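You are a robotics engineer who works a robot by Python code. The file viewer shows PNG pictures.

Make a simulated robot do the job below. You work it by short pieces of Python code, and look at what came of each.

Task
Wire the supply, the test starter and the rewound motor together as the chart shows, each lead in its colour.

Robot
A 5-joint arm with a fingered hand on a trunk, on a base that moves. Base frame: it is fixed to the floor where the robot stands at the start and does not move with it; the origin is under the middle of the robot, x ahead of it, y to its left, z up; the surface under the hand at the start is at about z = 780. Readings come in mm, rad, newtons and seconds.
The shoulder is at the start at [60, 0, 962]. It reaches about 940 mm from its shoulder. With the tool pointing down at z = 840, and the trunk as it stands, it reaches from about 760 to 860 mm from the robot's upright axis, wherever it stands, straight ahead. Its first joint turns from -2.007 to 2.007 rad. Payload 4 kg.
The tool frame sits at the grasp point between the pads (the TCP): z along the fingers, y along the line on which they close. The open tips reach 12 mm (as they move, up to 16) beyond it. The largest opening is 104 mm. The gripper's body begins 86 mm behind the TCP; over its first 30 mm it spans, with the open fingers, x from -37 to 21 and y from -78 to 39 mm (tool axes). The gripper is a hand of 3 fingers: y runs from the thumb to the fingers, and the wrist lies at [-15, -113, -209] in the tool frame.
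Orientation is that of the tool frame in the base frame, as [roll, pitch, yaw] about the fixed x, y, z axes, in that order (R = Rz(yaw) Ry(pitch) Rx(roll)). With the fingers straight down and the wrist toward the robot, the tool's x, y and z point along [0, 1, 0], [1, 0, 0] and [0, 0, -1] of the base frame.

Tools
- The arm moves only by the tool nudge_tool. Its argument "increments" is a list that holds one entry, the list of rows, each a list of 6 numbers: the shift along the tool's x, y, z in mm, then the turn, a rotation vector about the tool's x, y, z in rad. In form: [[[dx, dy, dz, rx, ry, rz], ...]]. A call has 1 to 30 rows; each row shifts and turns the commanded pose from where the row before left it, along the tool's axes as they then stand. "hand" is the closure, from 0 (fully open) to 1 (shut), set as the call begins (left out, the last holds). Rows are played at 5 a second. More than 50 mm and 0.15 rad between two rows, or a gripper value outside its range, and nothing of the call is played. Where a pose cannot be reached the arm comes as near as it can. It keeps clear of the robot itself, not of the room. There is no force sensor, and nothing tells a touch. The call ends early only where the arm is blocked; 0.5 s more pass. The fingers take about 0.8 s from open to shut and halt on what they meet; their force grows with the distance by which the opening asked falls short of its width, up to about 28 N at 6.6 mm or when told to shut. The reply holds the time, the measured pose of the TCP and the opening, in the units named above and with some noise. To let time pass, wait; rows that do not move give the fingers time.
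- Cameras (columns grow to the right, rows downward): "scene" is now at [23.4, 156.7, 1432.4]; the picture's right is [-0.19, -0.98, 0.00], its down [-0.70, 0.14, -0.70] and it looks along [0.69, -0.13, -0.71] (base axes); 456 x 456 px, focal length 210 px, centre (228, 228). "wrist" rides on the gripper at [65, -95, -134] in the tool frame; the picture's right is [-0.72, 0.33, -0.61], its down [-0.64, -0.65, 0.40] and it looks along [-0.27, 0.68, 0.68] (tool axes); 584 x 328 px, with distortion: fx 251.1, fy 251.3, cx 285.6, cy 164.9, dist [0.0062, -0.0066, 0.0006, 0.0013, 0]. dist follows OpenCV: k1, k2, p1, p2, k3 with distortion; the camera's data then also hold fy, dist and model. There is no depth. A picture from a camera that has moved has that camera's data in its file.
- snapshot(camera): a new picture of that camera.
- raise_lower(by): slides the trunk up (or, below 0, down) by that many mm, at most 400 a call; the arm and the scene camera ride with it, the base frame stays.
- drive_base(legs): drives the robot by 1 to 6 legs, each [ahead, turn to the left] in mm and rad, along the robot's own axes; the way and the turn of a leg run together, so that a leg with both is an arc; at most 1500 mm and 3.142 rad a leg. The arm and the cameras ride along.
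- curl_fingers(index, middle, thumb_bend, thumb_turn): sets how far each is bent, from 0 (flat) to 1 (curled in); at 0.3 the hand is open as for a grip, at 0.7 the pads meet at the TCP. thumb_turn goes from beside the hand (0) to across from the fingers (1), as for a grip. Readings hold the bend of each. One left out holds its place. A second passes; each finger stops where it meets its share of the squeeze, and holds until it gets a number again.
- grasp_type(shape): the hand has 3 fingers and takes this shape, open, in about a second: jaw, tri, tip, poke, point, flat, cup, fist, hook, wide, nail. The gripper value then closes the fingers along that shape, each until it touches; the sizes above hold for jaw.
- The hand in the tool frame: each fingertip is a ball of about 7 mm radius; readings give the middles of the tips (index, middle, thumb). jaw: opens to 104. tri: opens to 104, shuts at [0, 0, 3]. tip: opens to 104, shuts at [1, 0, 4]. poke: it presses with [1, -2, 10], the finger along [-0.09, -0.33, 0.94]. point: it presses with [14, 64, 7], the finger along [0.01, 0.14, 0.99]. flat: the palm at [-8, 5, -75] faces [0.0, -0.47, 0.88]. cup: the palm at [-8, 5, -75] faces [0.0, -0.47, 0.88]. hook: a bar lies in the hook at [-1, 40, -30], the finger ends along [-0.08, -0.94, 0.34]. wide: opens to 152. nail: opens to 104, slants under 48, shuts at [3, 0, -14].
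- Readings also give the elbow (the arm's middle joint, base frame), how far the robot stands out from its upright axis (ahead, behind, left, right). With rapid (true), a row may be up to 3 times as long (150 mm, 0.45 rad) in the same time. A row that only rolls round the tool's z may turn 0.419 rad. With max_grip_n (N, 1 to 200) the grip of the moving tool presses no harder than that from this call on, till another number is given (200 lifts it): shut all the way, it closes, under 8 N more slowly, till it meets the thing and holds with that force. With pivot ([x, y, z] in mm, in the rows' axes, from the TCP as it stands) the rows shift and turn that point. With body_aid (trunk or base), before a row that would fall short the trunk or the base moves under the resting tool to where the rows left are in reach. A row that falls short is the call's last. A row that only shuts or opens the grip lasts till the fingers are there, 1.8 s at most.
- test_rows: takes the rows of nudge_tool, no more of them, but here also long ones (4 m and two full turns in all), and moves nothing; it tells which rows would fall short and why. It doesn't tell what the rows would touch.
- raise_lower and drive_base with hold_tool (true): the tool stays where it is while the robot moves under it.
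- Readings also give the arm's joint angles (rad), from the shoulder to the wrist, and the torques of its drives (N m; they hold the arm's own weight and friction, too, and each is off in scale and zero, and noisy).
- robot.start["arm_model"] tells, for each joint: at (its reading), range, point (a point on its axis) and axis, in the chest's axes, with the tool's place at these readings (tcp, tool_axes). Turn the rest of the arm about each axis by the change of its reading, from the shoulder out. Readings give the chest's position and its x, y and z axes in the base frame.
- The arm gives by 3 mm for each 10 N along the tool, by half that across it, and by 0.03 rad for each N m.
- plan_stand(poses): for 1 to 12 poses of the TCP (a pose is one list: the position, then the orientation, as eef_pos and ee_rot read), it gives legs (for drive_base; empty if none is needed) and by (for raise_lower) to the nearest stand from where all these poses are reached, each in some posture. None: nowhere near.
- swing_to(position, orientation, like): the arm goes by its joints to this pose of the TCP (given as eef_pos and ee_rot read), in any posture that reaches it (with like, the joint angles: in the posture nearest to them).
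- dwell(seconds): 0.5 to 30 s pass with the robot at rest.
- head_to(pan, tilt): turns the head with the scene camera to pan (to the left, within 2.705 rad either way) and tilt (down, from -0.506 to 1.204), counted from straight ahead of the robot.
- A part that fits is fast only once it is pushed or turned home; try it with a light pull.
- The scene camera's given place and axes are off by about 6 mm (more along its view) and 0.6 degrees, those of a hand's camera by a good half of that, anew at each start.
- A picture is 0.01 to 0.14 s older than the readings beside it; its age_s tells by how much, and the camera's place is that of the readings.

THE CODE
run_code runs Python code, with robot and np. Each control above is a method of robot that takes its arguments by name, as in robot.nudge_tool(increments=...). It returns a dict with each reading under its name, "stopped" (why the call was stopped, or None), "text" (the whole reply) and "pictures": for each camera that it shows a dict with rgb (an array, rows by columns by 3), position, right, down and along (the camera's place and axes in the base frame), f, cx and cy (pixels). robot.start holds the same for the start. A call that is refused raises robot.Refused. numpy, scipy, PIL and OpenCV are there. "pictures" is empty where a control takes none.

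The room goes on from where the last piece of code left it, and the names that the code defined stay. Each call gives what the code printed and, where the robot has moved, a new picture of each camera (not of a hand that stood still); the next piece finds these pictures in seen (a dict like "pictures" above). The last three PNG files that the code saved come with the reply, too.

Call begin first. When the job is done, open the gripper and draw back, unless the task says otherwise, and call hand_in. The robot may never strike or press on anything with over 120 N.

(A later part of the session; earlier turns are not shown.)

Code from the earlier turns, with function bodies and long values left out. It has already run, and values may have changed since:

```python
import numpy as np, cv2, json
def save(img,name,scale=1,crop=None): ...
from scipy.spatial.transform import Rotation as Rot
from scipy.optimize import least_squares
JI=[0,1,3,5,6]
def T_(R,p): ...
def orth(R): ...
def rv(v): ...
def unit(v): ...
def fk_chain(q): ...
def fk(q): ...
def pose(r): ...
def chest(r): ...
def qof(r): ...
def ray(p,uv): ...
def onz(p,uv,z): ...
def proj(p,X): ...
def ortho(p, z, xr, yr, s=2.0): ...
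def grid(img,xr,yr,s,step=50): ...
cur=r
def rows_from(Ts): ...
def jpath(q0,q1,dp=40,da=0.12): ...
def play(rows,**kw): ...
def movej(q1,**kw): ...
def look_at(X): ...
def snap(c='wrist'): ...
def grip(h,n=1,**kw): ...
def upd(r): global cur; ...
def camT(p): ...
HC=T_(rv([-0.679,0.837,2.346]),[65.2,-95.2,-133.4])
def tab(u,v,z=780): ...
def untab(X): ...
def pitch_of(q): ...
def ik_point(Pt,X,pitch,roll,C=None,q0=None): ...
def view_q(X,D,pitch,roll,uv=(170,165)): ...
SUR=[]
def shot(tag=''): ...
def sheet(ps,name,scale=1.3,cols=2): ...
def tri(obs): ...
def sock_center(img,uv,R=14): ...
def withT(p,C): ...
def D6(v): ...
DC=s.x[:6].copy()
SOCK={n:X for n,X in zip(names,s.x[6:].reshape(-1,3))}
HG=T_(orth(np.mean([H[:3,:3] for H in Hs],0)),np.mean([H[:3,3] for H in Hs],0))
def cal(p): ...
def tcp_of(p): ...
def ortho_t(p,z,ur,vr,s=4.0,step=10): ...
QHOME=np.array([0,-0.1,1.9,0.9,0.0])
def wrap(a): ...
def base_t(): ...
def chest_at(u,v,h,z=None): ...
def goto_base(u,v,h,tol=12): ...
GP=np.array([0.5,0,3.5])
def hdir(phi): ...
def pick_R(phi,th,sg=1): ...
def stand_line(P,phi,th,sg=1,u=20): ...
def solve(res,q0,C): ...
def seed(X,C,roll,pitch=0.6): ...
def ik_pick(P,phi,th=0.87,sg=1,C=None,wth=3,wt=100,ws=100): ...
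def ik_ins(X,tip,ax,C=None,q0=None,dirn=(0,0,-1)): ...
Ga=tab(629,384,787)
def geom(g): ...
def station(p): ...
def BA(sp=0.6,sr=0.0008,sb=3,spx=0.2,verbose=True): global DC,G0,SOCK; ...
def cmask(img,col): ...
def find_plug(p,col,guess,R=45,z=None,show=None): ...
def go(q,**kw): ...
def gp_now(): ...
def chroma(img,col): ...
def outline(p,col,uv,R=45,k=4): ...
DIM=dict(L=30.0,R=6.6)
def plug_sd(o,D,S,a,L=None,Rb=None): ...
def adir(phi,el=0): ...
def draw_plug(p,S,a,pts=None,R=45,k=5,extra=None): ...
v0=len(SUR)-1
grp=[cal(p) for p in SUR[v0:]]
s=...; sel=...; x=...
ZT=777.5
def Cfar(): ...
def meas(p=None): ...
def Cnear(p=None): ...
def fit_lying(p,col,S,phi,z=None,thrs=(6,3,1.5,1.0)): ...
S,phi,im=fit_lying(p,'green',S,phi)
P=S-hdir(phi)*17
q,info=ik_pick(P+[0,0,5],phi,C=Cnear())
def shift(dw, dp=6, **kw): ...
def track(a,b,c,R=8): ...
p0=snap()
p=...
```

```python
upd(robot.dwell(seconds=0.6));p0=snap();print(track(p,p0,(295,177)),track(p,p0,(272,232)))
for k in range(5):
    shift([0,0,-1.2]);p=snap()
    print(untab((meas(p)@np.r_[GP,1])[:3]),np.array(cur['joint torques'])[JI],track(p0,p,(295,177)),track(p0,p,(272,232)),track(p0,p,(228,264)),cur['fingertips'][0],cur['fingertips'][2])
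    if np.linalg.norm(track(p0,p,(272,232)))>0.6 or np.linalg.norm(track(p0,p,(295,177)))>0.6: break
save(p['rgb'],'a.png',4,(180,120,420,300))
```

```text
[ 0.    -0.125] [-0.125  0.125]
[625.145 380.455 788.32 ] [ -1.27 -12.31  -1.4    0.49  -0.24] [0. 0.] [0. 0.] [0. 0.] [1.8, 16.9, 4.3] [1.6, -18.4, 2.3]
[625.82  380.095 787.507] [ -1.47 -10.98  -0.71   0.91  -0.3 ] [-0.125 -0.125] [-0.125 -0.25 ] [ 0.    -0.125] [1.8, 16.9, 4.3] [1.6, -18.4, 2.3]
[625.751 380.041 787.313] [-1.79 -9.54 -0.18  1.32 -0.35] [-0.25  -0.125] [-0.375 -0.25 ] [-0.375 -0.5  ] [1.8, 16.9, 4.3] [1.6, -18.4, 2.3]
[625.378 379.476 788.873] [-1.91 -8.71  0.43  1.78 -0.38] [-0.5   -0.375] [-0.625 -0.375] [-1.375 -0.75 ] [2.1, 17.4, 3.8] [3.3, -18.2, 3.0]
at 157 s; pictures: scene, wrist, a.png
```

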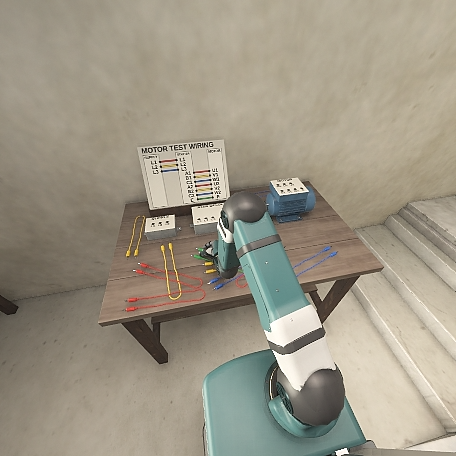

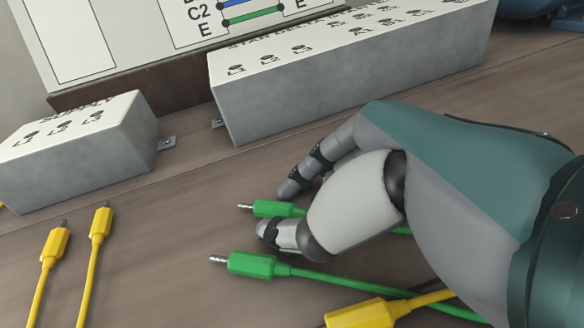

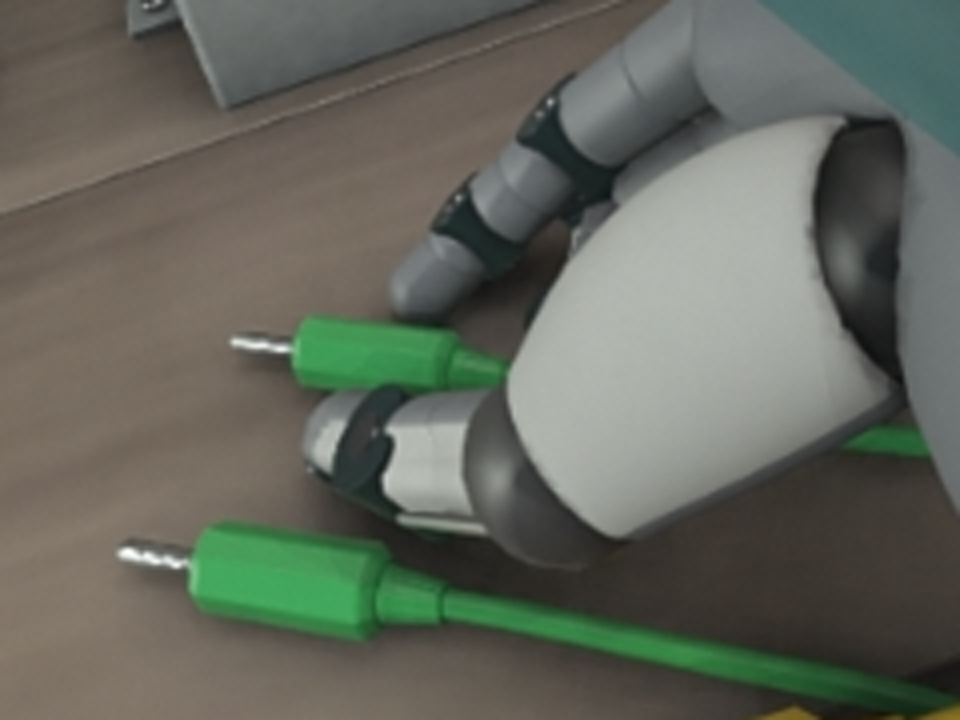

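```python
ZT=781.2
def tq(): return np.array(cur['joint torques'])[JI]
shift([0,0,5.0]);print(tq(),untab((meas()@np.r_[GP,1])[:3]))
grip(1.0,3);print(cur['width'],cur['fingertips'],tq())
a=shot('held')
shift([0,0,30],dp=8);upd(robot.dwell(seconds=0.5));print(cur['width'],cur['fingertips'],tq())
b=shot('held')
sheet([a['rgb'][150:270,200:360],b['rgb'][150:270,200:360]],'a.png',5)
```

```text
[ -1.04 -13.58  -1.42   0.39  -0.21] [624.96  380.389 788.165]
14.2 [[1.2, 11.0, 1.8], [-7.4, -2.6, -56.6], [2.8, -10.1, 2.1]] [ -0.87 -14.35  -2.01   0.02  -0.13]
0.0 [[2.7, 4.9, 2.0], [-9.2, -4.5, -50.5], [-3.6, -3.4, 2.1]] [ -0.97 -16.27  -3.19  -0.9   -0.05]
at 161 s; pictures: scene, wrist, a.png
```

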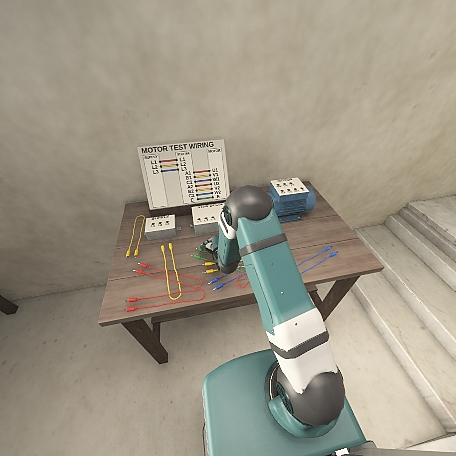

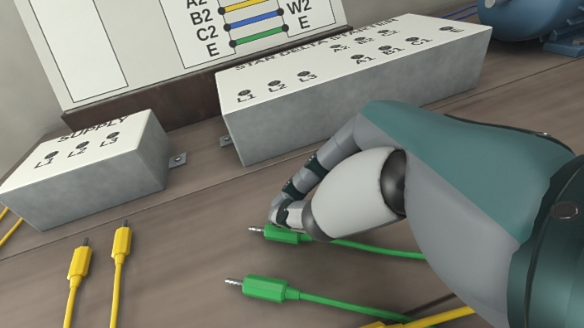

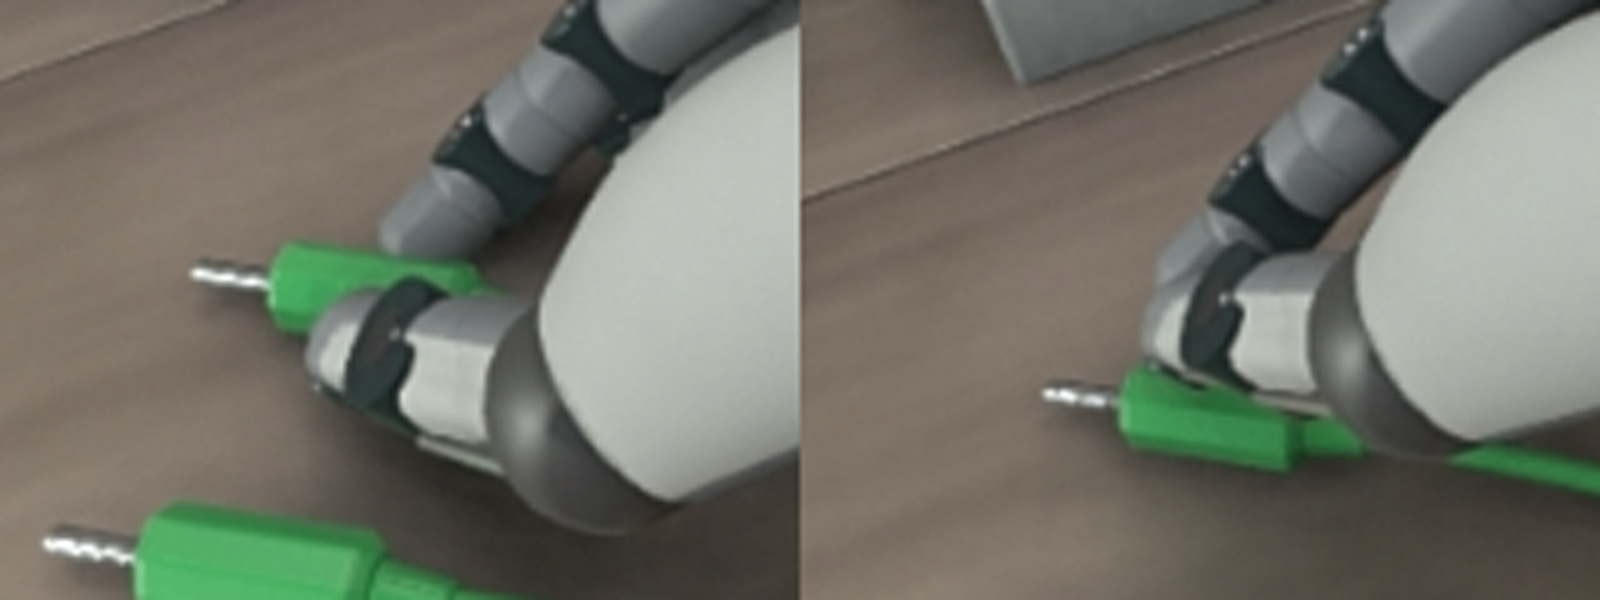

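```python
grip(0.82,2)
for dz in [20,-5,-5,5,5]:
    shift([0,0,dz]);print(dz,tq())
shift([0,0,120],dp=30)
movej([0,-0.1,1.9,0.9,0])
C=chest(cur);cam=(C@np.array([20,200,460,1]))[:3]
best=[]
rng=np.random.default_rng(0)
for nm,axv in [('+x',[1,0,0]),('-x',[-1,0,0]),('+y',[0,1,0]),('-y',[0,-1,0]),('+z',[0,0,1])]:
    def res(T):
        c=(T@np.r_[0,0,-25,1])[:3];d=cam-c
        return np.r_[0.4*(np.linalg.norm(d)-190),100*(T[:3,:3]@np.array(axv)-unit(d))]
    out=[]
    for k in range(12):
        q,f_=solve(res,np.array([rng.uniform(-1.5,-0.3),rng.uniform(-0.25,0.3),rng.uniform(0.8,1.8),rng.uniform(1,1.9),rng.uniform(-2.9,2.9)]),C);out.append((np.linalg.norm(f_),q))
    e,q=min(out,key=lambda t:t[0]);print(nm,round(e,1),q,fk(q)[:3,3]);best.append(q)
```

```text
20 [ -1.51 -15.86  -3.45  -0.81   0.01]
-5 [ -0.83 -16.16  -3.63  -0.91  -0.03]
-5 [ -1.15 -16.01  -3.72  -0.96   0.03]
5 [ -0.84 -16.14  -3.19  -0.89  -0.05]
5 [ -1.14 -16.2   -3.65  -0.76  -0.03]
+x 0.0 [-0.748 -0.282  0.587  1.962 -0.468] [185.098 112.543 502.65 ]
-x 0.0 [-0.977 -0.201  0.563  1.985  2.425] [191.896 216.299 543.133]
+y 0.0 [-1.524 -0.296  0.386  1.834 -2.644] [ 97.716 158.391 630.159]
-y 0.0 [-1.886 -0.142  0.736  1.276 -0.227] [-61.221 349.727 547.807]
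+z 1.7 [-1.768 -0.304  0.285  1.861 -0.113] [ 28.225 102.237 587.427]
at 169 s; pictures: scene, wrist
```

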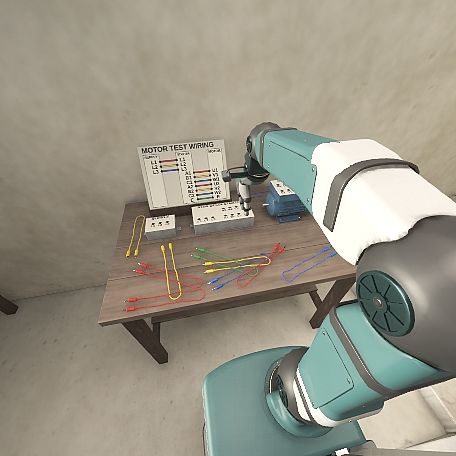

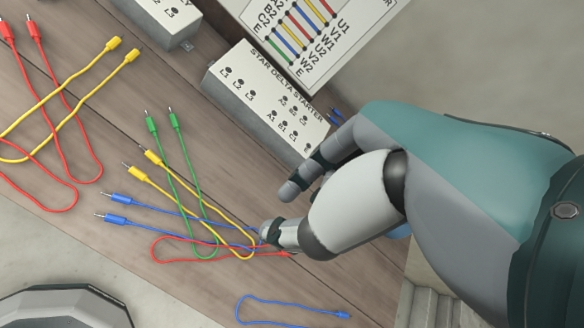

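```python
def tool_view(p,T,axis,val,r1,r2,s=5):
    # rectify onto a tool plane; axis 0: plane x=val (horizontal y, vertical z); axis 1: plane y=val (horizontal x)
    a=np.arange(r1[0],r1[1],1/s);b=np.arange(r2[0],r2[1],1/s);B,A=np.meshgrid(b,a,indexing='ij')
    P=np.stack([np.full(A.size,val),A.ravel(),B.ravel()],1) if axis==0 else np.stack([A.ravel(),np.full(A.size,val),B.ravel()],1)
    uv=proj(p,P@T[:3,:3].T+T[:3,3]).astype(np.float32)
    im=cv2.remap(p['rgb'],uv[:,0].reshape(A.shape),uv[:,1].reshape(A.shape),cv2.INTER_CUBIC)
    for x in range(r1[0],r1[1],10):
        if x%20==0: cv2.putText(im,str(x),(int((x-r1[0])*s)-8,12),0,0.4,(255,0,0),1)
        for z in range(r2[0],r2[1],10): cv2.circle(im,(int((x-r1[0])*s),int((z-r2[0])*s)),1,(255,0,0),-1)
    for z in range(r2[0],r2[1],20): cv2.putText(im,str(z),(0,int((z-r2[0])*s)+4),0,0.4,(255,0,0),1)
    return im
grip(0.86,2)
ims=[];HV=[]
for q in [np.array([-0.7,-0.22,0.6,1.95,-0.468]),np.array([-0.95,-0.15,0.56,1.95,2.425]),np.array([-1.0,-0.15,0.62,1.95,0.9])]:
    movej(q);look_at((pose(cur)@np.r_[0,0,-25,1])[:3]);p=snap('scene');T=meas();HV.append((p,T))
    print((np.linalg.inv(T)@np.r_[p['position'],1])[:3],cur['fingertips'])
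ims=[tool_view(HV[0][0],HV[0][1],0,0,(-60,60),(-100,30)),tool_view(HV[1][0],HV[1][1],0,-10,(-60,60),(-100,30)),tool_view(HV[2][0],HV[2][1],1,0,(-60,60),(-100,30))]
sheet(ims,'a.png',1,3)
```

```text
[ 147.423  -60.461 -129.562] [[0.8, 14.6, 4.3], [-9.1, -4.0, -47.5], [0.1, -14.6, 3.0]]
[-151.555  -89.362  -92.674] [[0.8, 14.6, 4.3], [-9.1, -4.0, -47.5], [0.1, -14.6, 3.0]]
[  25.993 -157.319  -42.018] [[0.8, 14.6, 4.3], [-9.1, -4.0, -47.5], [0.1, -14.6, 3.0]]
at 186 s; pictures: scene, wrist, a.png
```

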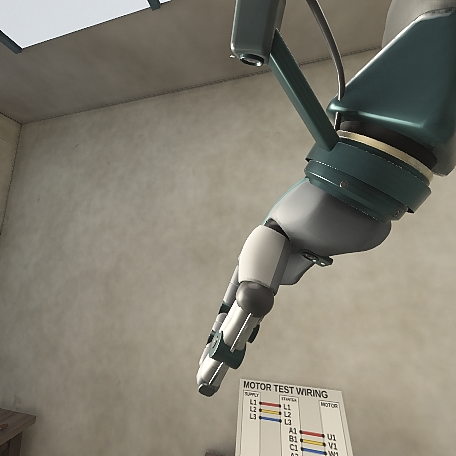

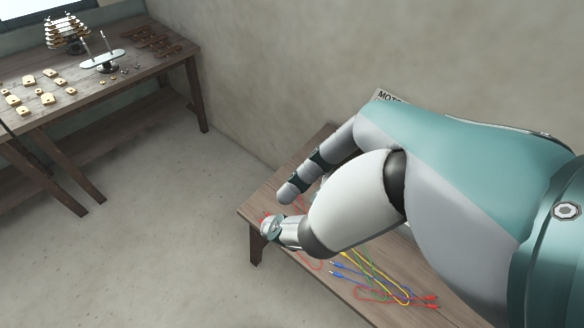

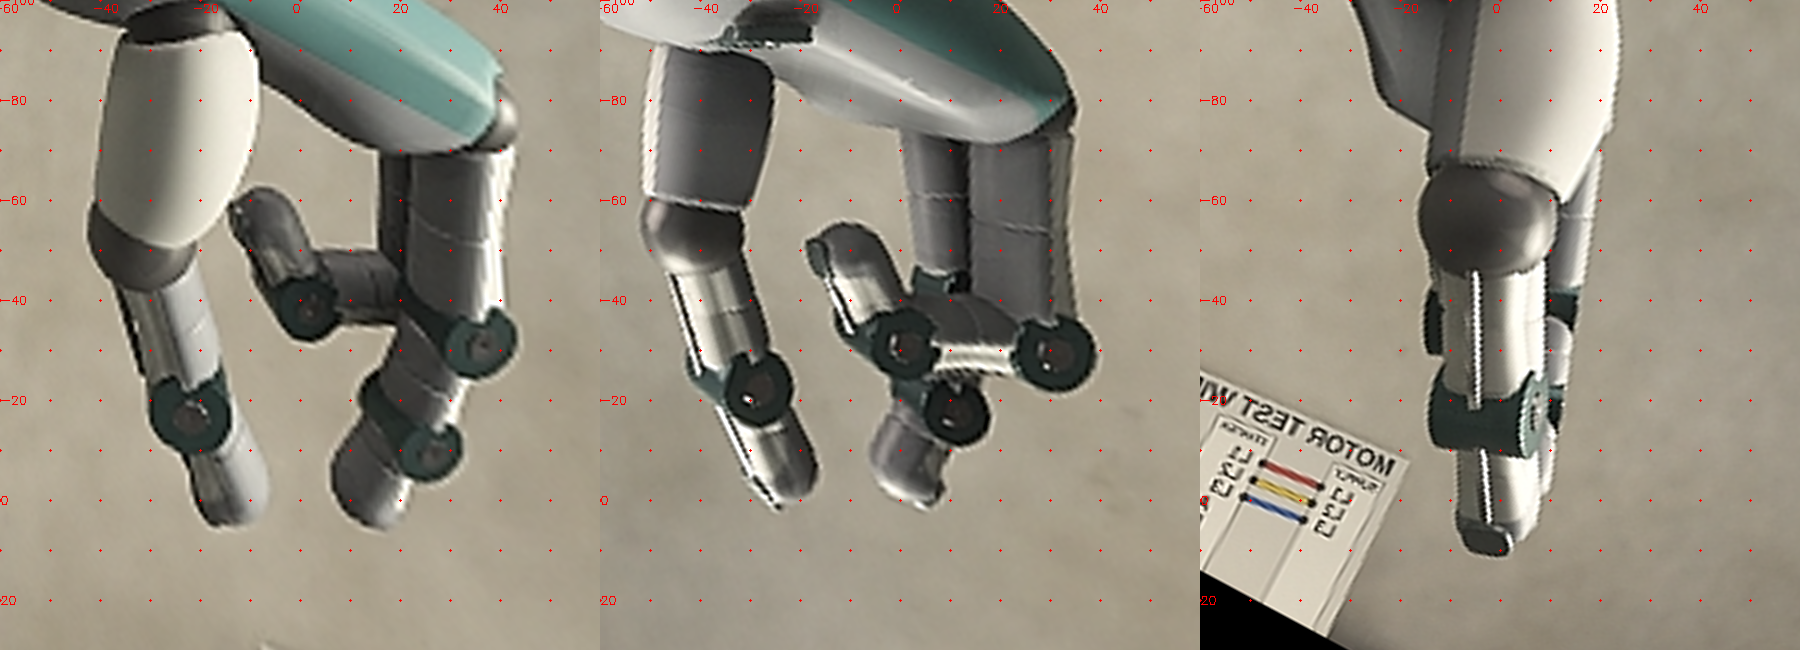

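```python
movej(QHOME)
HT=HG@D6(DC)
def toolcam(p): return withT(p,HT)
def fit_held(p,col,S,a,y0=0.0,wy=3,thrs=(4,2,1.0),smin=-9,wa=20):
    pc=toolcam(p);x=np.r_[S,np.arctan2(a[2],a[0]),np.arcsin(a[1])]
    A=lambda x:np.array([np.cos(x[3])*np.cos(x[4]),np.sin(x[4]),np.sin(x[3])*np.cos(x[4])])
    for thr in thrs:
        pts=outline(pc,col,proj(pc,x[:3]-A(x)*12)[0],R=35);sd,s_=plug_sd(pc['position'],ray(pc,pts),x[:3],A(x))
        u=pts[(np.abs(sd)<thr)&(s_>smin)];D=ray(pc,u)
        s=least_squares(lambda x:np.r_[plug_sd(pc['position'],D,x[:3],A(x))[0],wy*((x[:3]-17*A(x))[1]-y0),wa*x[4]],x,loss='soft_l1',f_scale=0.3);x=s.x
    return x[:3],A(x),draw_plug(pc,x[:3],A(x),u,k=6,extra=np.array(p['r']['fingertips'])[[0,2]])
a=SUR[-2];T=meas.__globals__['tcp_of'](a)
St=(np.linalg.inv(T)@np.r_[S,1])[:3];at=T[:3,:3].T@hdir(phi);print(St,at)
S1,a1,im=fit_held(a,'green',St,at,y0=0.5,smin=-14)
print(S1,a1,untab((T@np.r_[S1,1])[:3]),T[:3,:3]@(S1-17*a1-np.array([2,0.5,2])))
save(im,'a.png',1.5)
```

```text
[ 7.711  1.58  19.828] [ 0.597 -0.001  0.802]
[ 8.614  0.703 19.054] [0.591 0.011 0.806] [635.373 394.799 784.985] [ 0.537  0.334 -4.758]
at 190 s; pictures: scene, wrist, a.png
```

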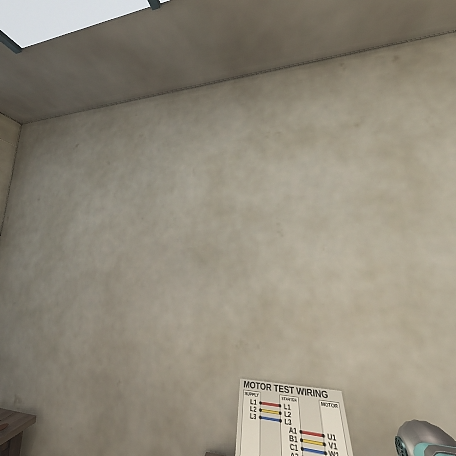

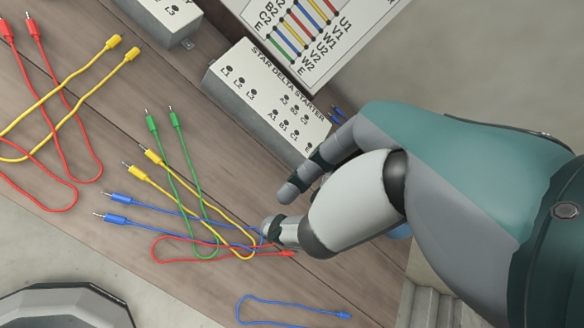

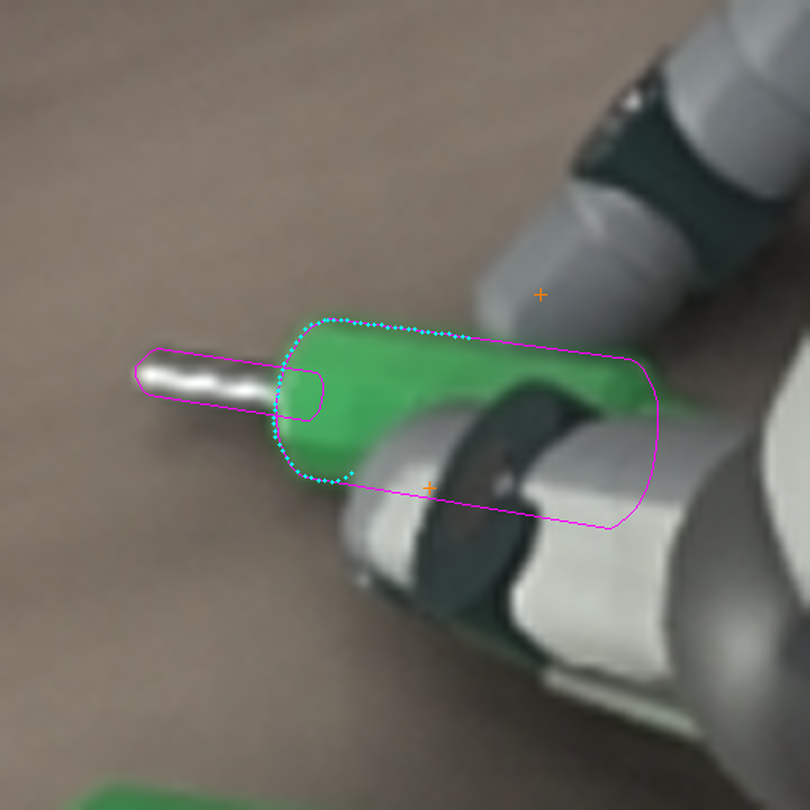

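```python
look_at(tab(650,250,800))
def jac_z(q,pt=GP):
    z=lambda q:(fk(q)@np.r_[pt,1])[2]
    return np.array([(z(q+np.eye(5)[i]*1e-4)-z(q))/1e-4 for i in range(5)])/1000
TSD=np.array([0.3,0.35,0.25,0.06,0.05])
def fz(t0,pt=GP):
    J=jac_z(qof(cur),pt);w=J/TSD**2
    return float(-(w@(tq()-t0))/(w@J))
def ik_free(P,th,sg=1,C=None,q0=None):
    C=Cfar() if C is None else C
    def res(T):
        R=T[:3,:3];return np.r_[T[:3,3]+R@GP-P,100*R[2,1],100*(np.arctan2(sg*R[2,0],-R[2,2])-th)]
    return solve(res,seed(P,C,sg*th*1.2) if q0 is None else q0,C)[0]
def probe(step=1.0,n=14,F=2.5,verbose=True):
    ts=[tq()];t0=tq();log=[]
    for k in range(n):
        shift([0,0,-step]);f_=fz(t0);z=(meas()@np.r_[GP,1])[2];log.append((round(z,1),round(f_,1)))
        if f_>F: break
    if verbose: print(log)
    return log
Pp=tab(650,170,799)
for th in [0,20,35,45,53]:
    go(ik_free(Pp+[0,0,40],np.radians(th)));go(ik_free(Pp,np.radians(th)));print(th,tq())
    probe(1.3);print(cur['fingertips']);shift([0,0,40],dp=20)
```

```text
0 [ -0.85 -17.63  -4.89  -0.67   0.  ]
[(np.float64(799.5), 0.4), (np.float64(798.1), -0.1), (np.float64(797.5), -0.0), (np.float64(797.6), -0.1), (np.float64(795.1), -0.3), (np.float64(794.1), -0.2), (np.float64(793.5), -0.3), (np.float64(792.4), -0.5), (np.float64(790.4), -0.2), (np.float64(789.1), 0.1), (np.float64(788.7), 3.0)]
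[[0.8, 14.6, 4.3], [-9.1, -4.0, -47.5], [0.1, -14.6, 3.0]]
20 [ -0.68 -17.61  -4.87  -0.73  -0.05]
[(np.float64(797.8), 0.2), (np.float64(797.0), 0.4), (np.float64(794.1), 0.4), (np.float64(793.3), 0.1), (np.float64(792.1), -0.2), (np.float64(790.7), 0.0), (np.float64(790.1), 0.2), (np.float64(789.7), 1.7), (np.float64(790.0), 4.6)]
[[0.5, 14.4, 4.1], [-9.1, -4.0, -47.5], [0.1, -14.6, 3.0]]
35 [ -0.73 -16.27  -4.28  -0.85  -0.03]
[(np.float64(798.8), -0.2), (np.float64(796.8), -0.0), (np.float64(795.5), -0.3), (np.float64(794.7), -0.1), (np.float64(793.6), -0.0), (np.float64(792.7), -0.1), (np.float64(791.0), -0.2), (np.float64(790.3), 1.5), (np.float64(789.6), 2.3), (np.float64(789.4), 4.6)]
[[0.5, 14.4, 4.1], [-9.1, -4.0, -47.5], [1.4, -15.7, 3.1]]
45 [ -0.35 -16.8   -3.56  -0.84  -0.01]
[(np.float64(797.9), 0.1), (np.float64(797.5), -0.4), (np.float64(795.8), -0.2), (np.float64(794.6), 0.0), (np.float64(793.0), -0.3), (np.float64(791.8), -0.2), (np.float64(789.7), -0.2), (np.float64(789.9), 1.4), (np.float64(790.1), 3.2)]
[[0.5, 14.4, 4.1], [-9.1, -4.0, -47.5], [0.6, -14.3, 2.8]]
53 [ -0.68 -16.87  -3.37  -0.88   0.01]
[(np.float64(798.6), 0.1), (np.float64(798.4), 0.0), (np.float64(796.1), -0.1), (np.float64(795.2), 0.4), (np.float64(793.1), -0.1), (np.float64(793.4), -0.1), (np.float64(791.4), 0.0), (np.float64(789.6), 1.2), (np.float64(789.4), 3.1)]
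[[0.5, 14.4, 4.1], [-9.1, -4.0, -47.5], [1.5, -15.6, 2.7]]
at 230 s; pictures: scene, wrist
```

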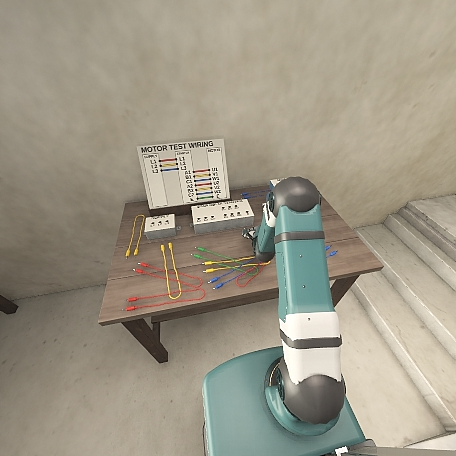

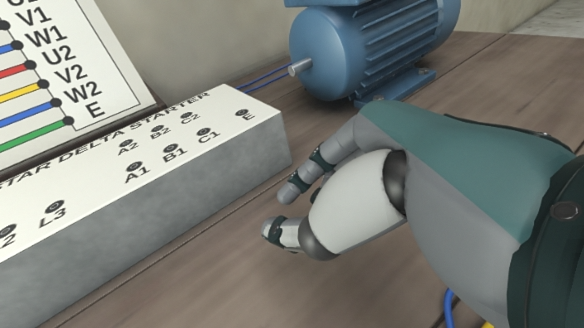

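```python
ZP=786.0
def touch(F=3.0,step=1.3,n=12,t0=None):
    t0=tq() if t0 is None else t0
    for k in range(n):
        shift([0,0,-step]);f_=fz(t0)
        if f_>F: break
    print('touch z %.1f F %.1f'%((meas()@np.r_[GP,1])[2],f_));return t0
def approach(S,phi,col,sgrip=17,th=0.87,sg=1,hand=0.72,far=True):
    P=S-hdir(phi)*sgrip
    if far: go(ik_pick(P+[0,0,100]-hdir(phi)*40*sg,phi,th,sg,C=Cfar())[0],hand=hand)
    go(ik_pick(P+[0,0,28]-hdir(phi)*40*sg,phi,th,sg,C=Cfar())[0],hand=hand)
    p=shot('pick');S,phi,im=fit_lying(p,col,S,phi,z=ZP);P=S-hdir(phi)*sgrip
    go(ik_pick(P+[0,0,24],phi,th,sg,C=Cnear(p))[0]);t0=tq()
    q,info=ik_pick(np.r_[P[:2],793],phi,th,sg,C=Cnear());print(info);go(q)
    return S,phi,t0,im
def crop(p,box=(200,150,360,270)): return p['rgb'][box[1]:box[3],box[0]:box[2]]
S,phi,t0,im=approach(S,phi,'green')
touch(4.0,t0=t0);ims=[crop(shot())]
grip(1.0,6,max_grip_n=5);print(cur['width'],cur['fingertips'],fz(t0));ims.append(crop(shot()))
for k in range(2):
    shift([0,0,8],dp=4);print(cur['width'],cur['fingertips'],fz(t0));ims.append(crop(shot()))
sheet(ims,'a.png',4.5)
```

```text
fit green [635.438 395.189 786.   ] phi 56.4 n 125 rms 0.20
{'err': np.float64(0.0), 'skew': np.float64(-0.0), 'tilt': np.float64(0.0), 'th': np.float64(46.9), 'sg': np.float64(1.0)}
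touch z 789.2 F 5.0
5.2 [[1.2, 9.5, 5.6], [-9.1, -4.4, -50.6], [0.7, -12.8, 3.0]] 5.049229030946998
5.1 [[1.2, 9.5, 5.6], [-9.1, -3.1, -54.4], [-0.3, -13.3, 3.4]] -0.09462082302413515
0.0 [[1.5, 5.4, 5.5], [-9.2, -2.9, -46.9], [-0.3, -7.8, 3.1]] 0.20127869161790493
at 241 s; pictures: scene, wrist, a.png
```

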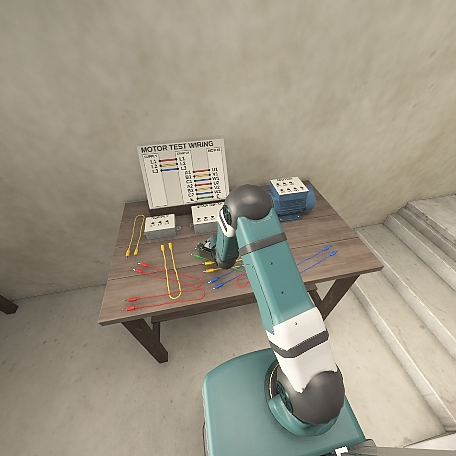

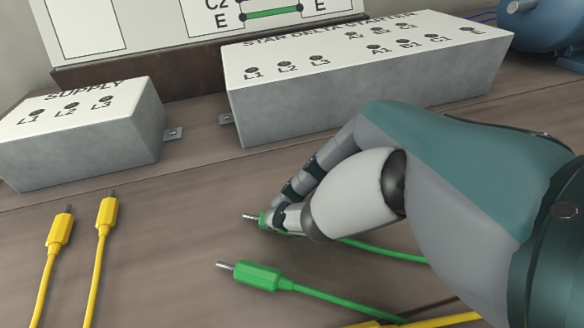

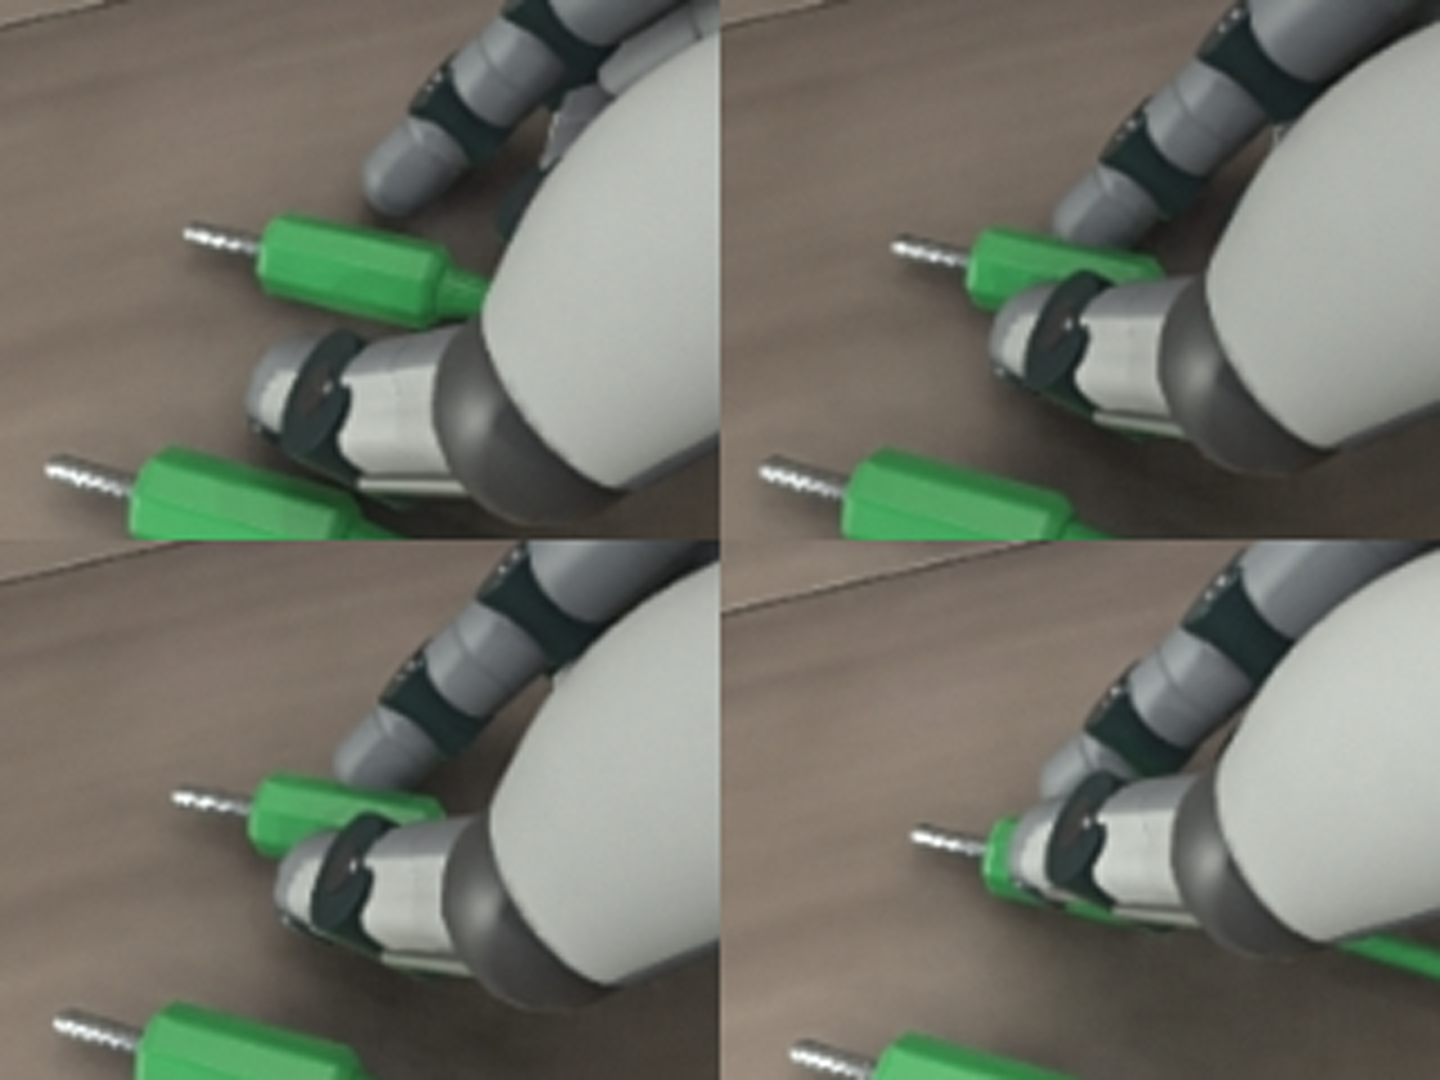

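```python
grip(0.8,2);shift([0,0,120],dp=30)
movej(QHOME)
upd(robot.grasp_type(shape='nail'));grip(0.87,3,max_grip_n=200);print(cur['width'],cur['fingertips'],cur['bend'])
C=chest(cur);cam=(C@np.array([20,200,468,1]))[:3]
def side_q(axv,q0,D=170):
    def res(T):
        c=(T@np.r_[0,0,-20,1])[:3];d=cam-c
        return np.r_[0.4*(np.linalg.norm(d)-D),100*(T[:3,:3]@unit(axv)-unit(d))]
    return solve(res,np.array(q0),C)
QS=[side_q([1,0,0],[-0.748,-0.282,0.587,1.962,-0.468])[0],side_q([0.5,0,1],[-1.768,-0.304,0.285,1.861,-0.113],190)[0],side_q([-1,0,0],[-0.977,-0.201,0.563,1.985,2.425])[0]]
ims=[]
for q in [QS[0],QS[2]]:
    print(q,fk(q)[:3,3]);movej(q);look_at((pose(cur)@np.r_[0,0,-20,1])[:3]);look_at((pose(cur)@np.r_[0,0,-20,1])[:3]);p=snap('scene');T=meas()
    print((np.linalg.inv(T)@np.r_[p['position'],1])[:3],cur['fingertips'])
    ims.append(tool_view(p,T,0,0,(-60,60),(-80,20),7))
sheet(ims,'a.png',1,2)
```

```text
13.7 [[2.9, 12.8, -14.4], [-8.8, -4.1, -46.7], [3.3, -15.2, -14.6]] [0.73, 0.93, 0.5, 1.0]
[-0.835 -0.274  0.595  1.995 -0.372] [171.501 124.798 494.305]
[ 119.23   -25.501 -106.932] [[2.8, 14.3, -13.2], [-8.8, -4.1, -46.7], [3.3, -15.2, -14.6]]
[-1.06  -0.201  0.563  1.997  2.433] [172.809 224.513 541.133]
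[-122.081  -82.532  -59.308] [[2.8, 14.3, -13.2], [-8.8, -4.1, -46.7], [3.3, -15.2, -14.6]]
at 263 s; pictures: scene, wrist, a.png
```

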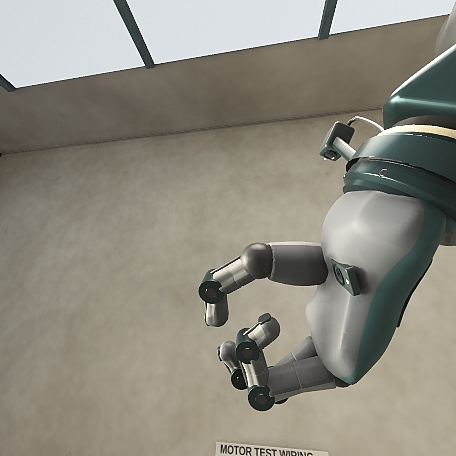

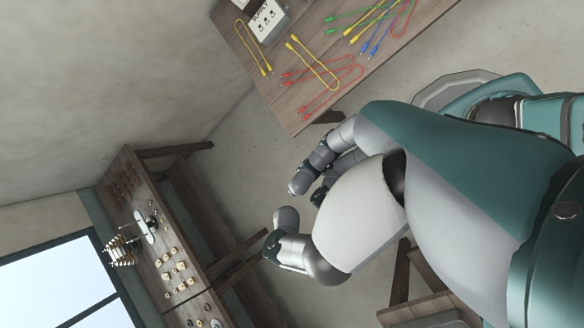

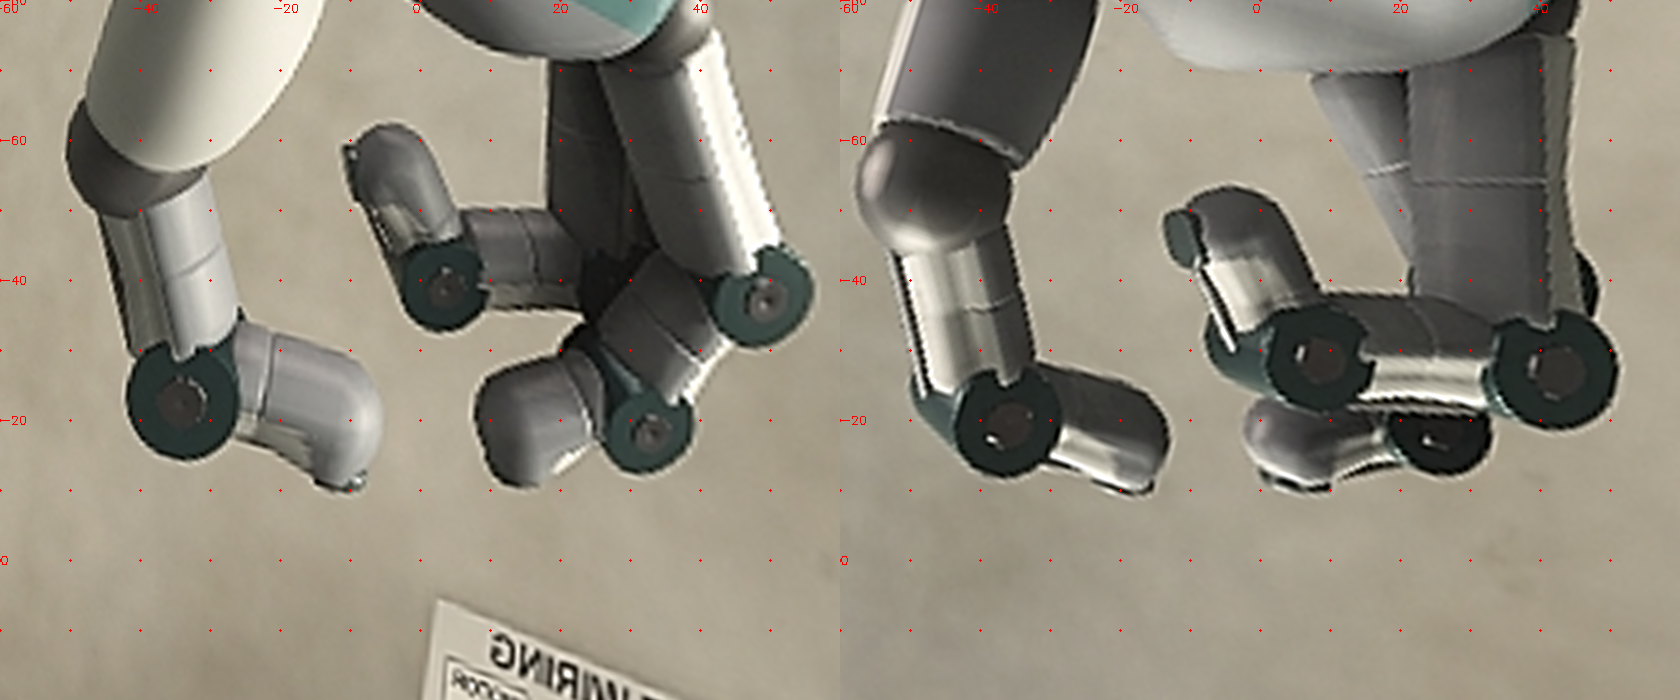

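```python
movej(QHOME);look_at(tab(650,250,800))
upd(robot.grasp_type(shape='tip'));grip(0.86,3)
go(ik_free(tab(640,330,880),0.0));p=shot('g')
S,phi,im=fit_lying(p,'green',S,phi,z=ZP)
P=S-hdir(phi)*15
IDX=np.array([0.6,14.4,4.2])
res_=[]
for off in [0,2.5,-2.5]:
    X=P+hdir(phi+np.pi/2)*off;X[2]=808
    q=ik_free(X,0.0);T=Cfar()@fk(q);X2=X-T[:3,:3]@(IDX-GP)*[1,1,0]
    go(ik_free(X2+[0,0,8],0.0));go(ik_free(X2,0.0,C=Cnear()))
    T=meas();print(off,untab((T@np.r_[IDX,1])[:3]),untab(X));probe(1.0,F=1.3)
    if off==0: ims=[im,cv2.resize(crop(shot()),None,fx=3,fy=3)]
    shift([0,0,15])
save(np.hstack(ims),'a.png')
```

```text
fit green [632.482 395.462 786.   ] phi 57.5 n 122 rms 0.19
0 [624.192 382.338 806.282] [624.422 382.811 808.   ]
[(np.float64(806.5), -0.2), (np.float64(804.4), -0.4), (np.float64(803.5), -0.5), (np.float64(803.6), -0.2), (np.float64(803.0), -0.5), (np.float64(801.5), -0.4), (np.float64(801.2), 1.6)]
2.5 [622.492 385.994 807.99 ] [622.314 384.154 808.   ]
[(np.float64(807.2), -0.5), (np.float64(805.6), -0.5), (np.float64(806.2), -0.2), (np.float64(804.8), -0.7), (np.float64(802.5), -0.5), (np.float64(802.6), -0.2), (np.float64(801.1), -0.5), (np.float64(800.7), 1.3)]
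-2.5 [627.683 379.119 807.035] [626.531 381.467 808.   ]
[(np.float64(807.4), 0.5), (np.float64(805.9), 0.1), (np.float64(805.0), 0.0), (np.float64(803.8), -0.0), (np.float64(804.0), 0.1), (np.float64(802.7), 0.5), (np.float64(801.4), 0.6), (np.float64(799.7), 1.1), (np.float64(798.8), 1.2), (np.float64(797.8), 1.3), (np.float64(797.5), 1.6)]
at 295 s; pictures: scene, wrist, a.png
```

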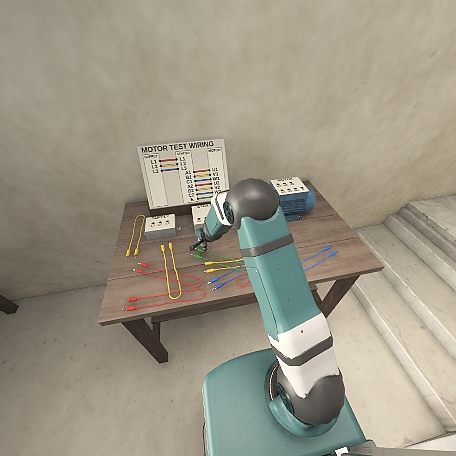

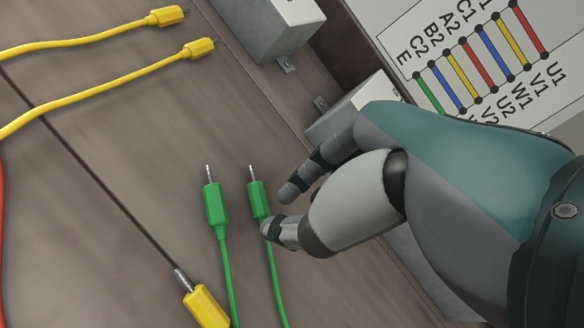

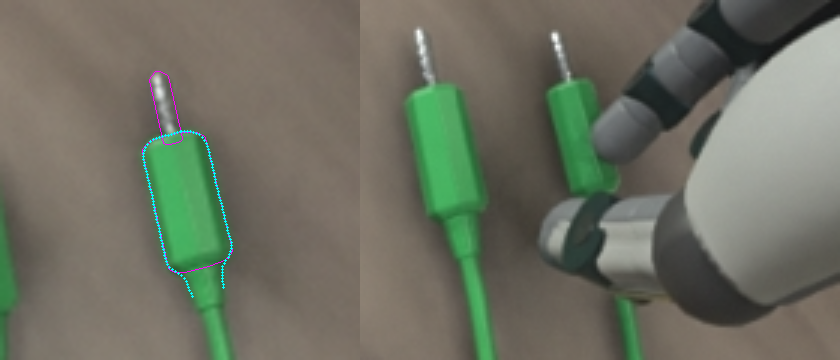

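```python
shift([0,0,50],dp=20)
def ik_free(P,th,sg=1,C=None,q0=None,tilt=0.0):
    C=Cfar() if C is None else C
    def res(T):
        R=T[:3,:3];return np.r_[T[:3,3]+R@GP-P,100*(R[2,1]-np.sin(tilt)),100*(np.arctan2(sg*R[2,0],-R[2,2])-th)]
    return solve(res,seed(P,C,sg*th*1.2) if q0 is None else q0,C)[0]
THB=np.array([0.2,-14.5,3.0]);IDX=np.array([0.6,14.4,4.1])
def contact_z(pt,z0=6,F=1.5):
    t0=tq();zs=[]
    for k in range(14):
        shift([0,0,-1.2]);f_=fz(t0)
        if f_>0.9: zs.append(((meas()@np.r_[pt,1])[2],f_))
        if f_>3: break
    return np.round(zs,1).tolist()
Pp=tab(650,190,800)
go(ik_free(Pp+[0,0,50],0))
for th in [0,30,50]:
    for tilt,nm,pt in [(-12,'index',IDX),(12,'thumb',THB)]:
        go(ik_free(Pp+[0,0,20],np.radians(th),tilt=np.radians(tilt)));go(ik_free(Pp,np.radians(th),tilt=np.radians(tilt)))
        print(th,nm,contact_z(pt));shift([0,0,25],dp=20)
```

```text
0 index [[788.0, 3.0], [787.3, 4.6]]
0 thumb [[789.8, 1.2], [789.7, 2.7], [788.8, 4.0]]
30 index [[789.3, 5.0]]
30 thumb [[790.1, 1.4], [789.8, 2.4], [790.6, 4.2]]
50 index [[788.4, 4.8]]
50 thumb [[790.1, 2.0], [789.9, 2.5], [789.0, 4.7]]
at 343 s; pictures: scene, wrist
```

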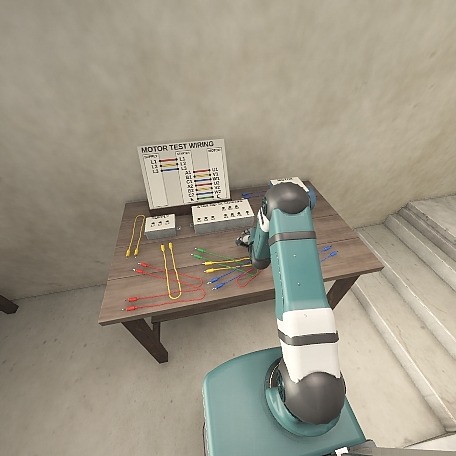

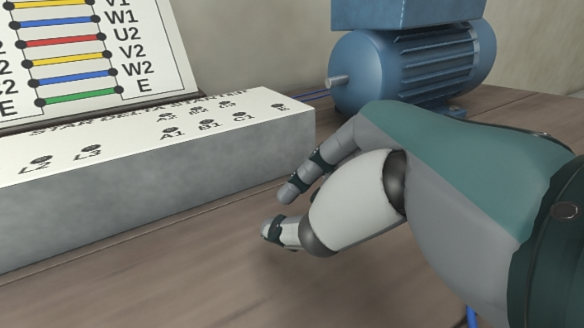

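```python
shift([0,0,110],dp=30)
ps=[]
for X,D,pitch,roll in [(SOCK['C1'],235,1.2,1.0),(SOCK['C1'],225,1.0,0.0),(SOCK['C1'],215,0.7,-1.0)]:
    q,e=view_q(X,D,pitch,roll,(200,200));T=chest(cur)@fk(q);print(e,untab(T[:3,3]),untab((T@HC)[:3,3]))
    if T[2,3]>885: go(q);upd(robot.dwell(seconds=0.5));ps.append(shot('st'))
g=untab(SOCK['C1'])
sheet([ortho_t(cal(p),g[2],(g[0]-25,g[0]+25),(g[1]-55,g[1]+45),12,0) for p in ps],'a.png',0.8,1)
```

```text
1.632702903446565e-13 [718.465 127.922 909.737] [ 718.988  160.142 1083.148]
2.826781555803872e-12 [757.58  130.9   919.269] [ 683.994  208.685 1059.426]
2.8783208338545963e-12 [764.42  176.13  923.958] [607.165 222.083 989.294]
at 352 s; pictures: scene, wrist, a.png
```

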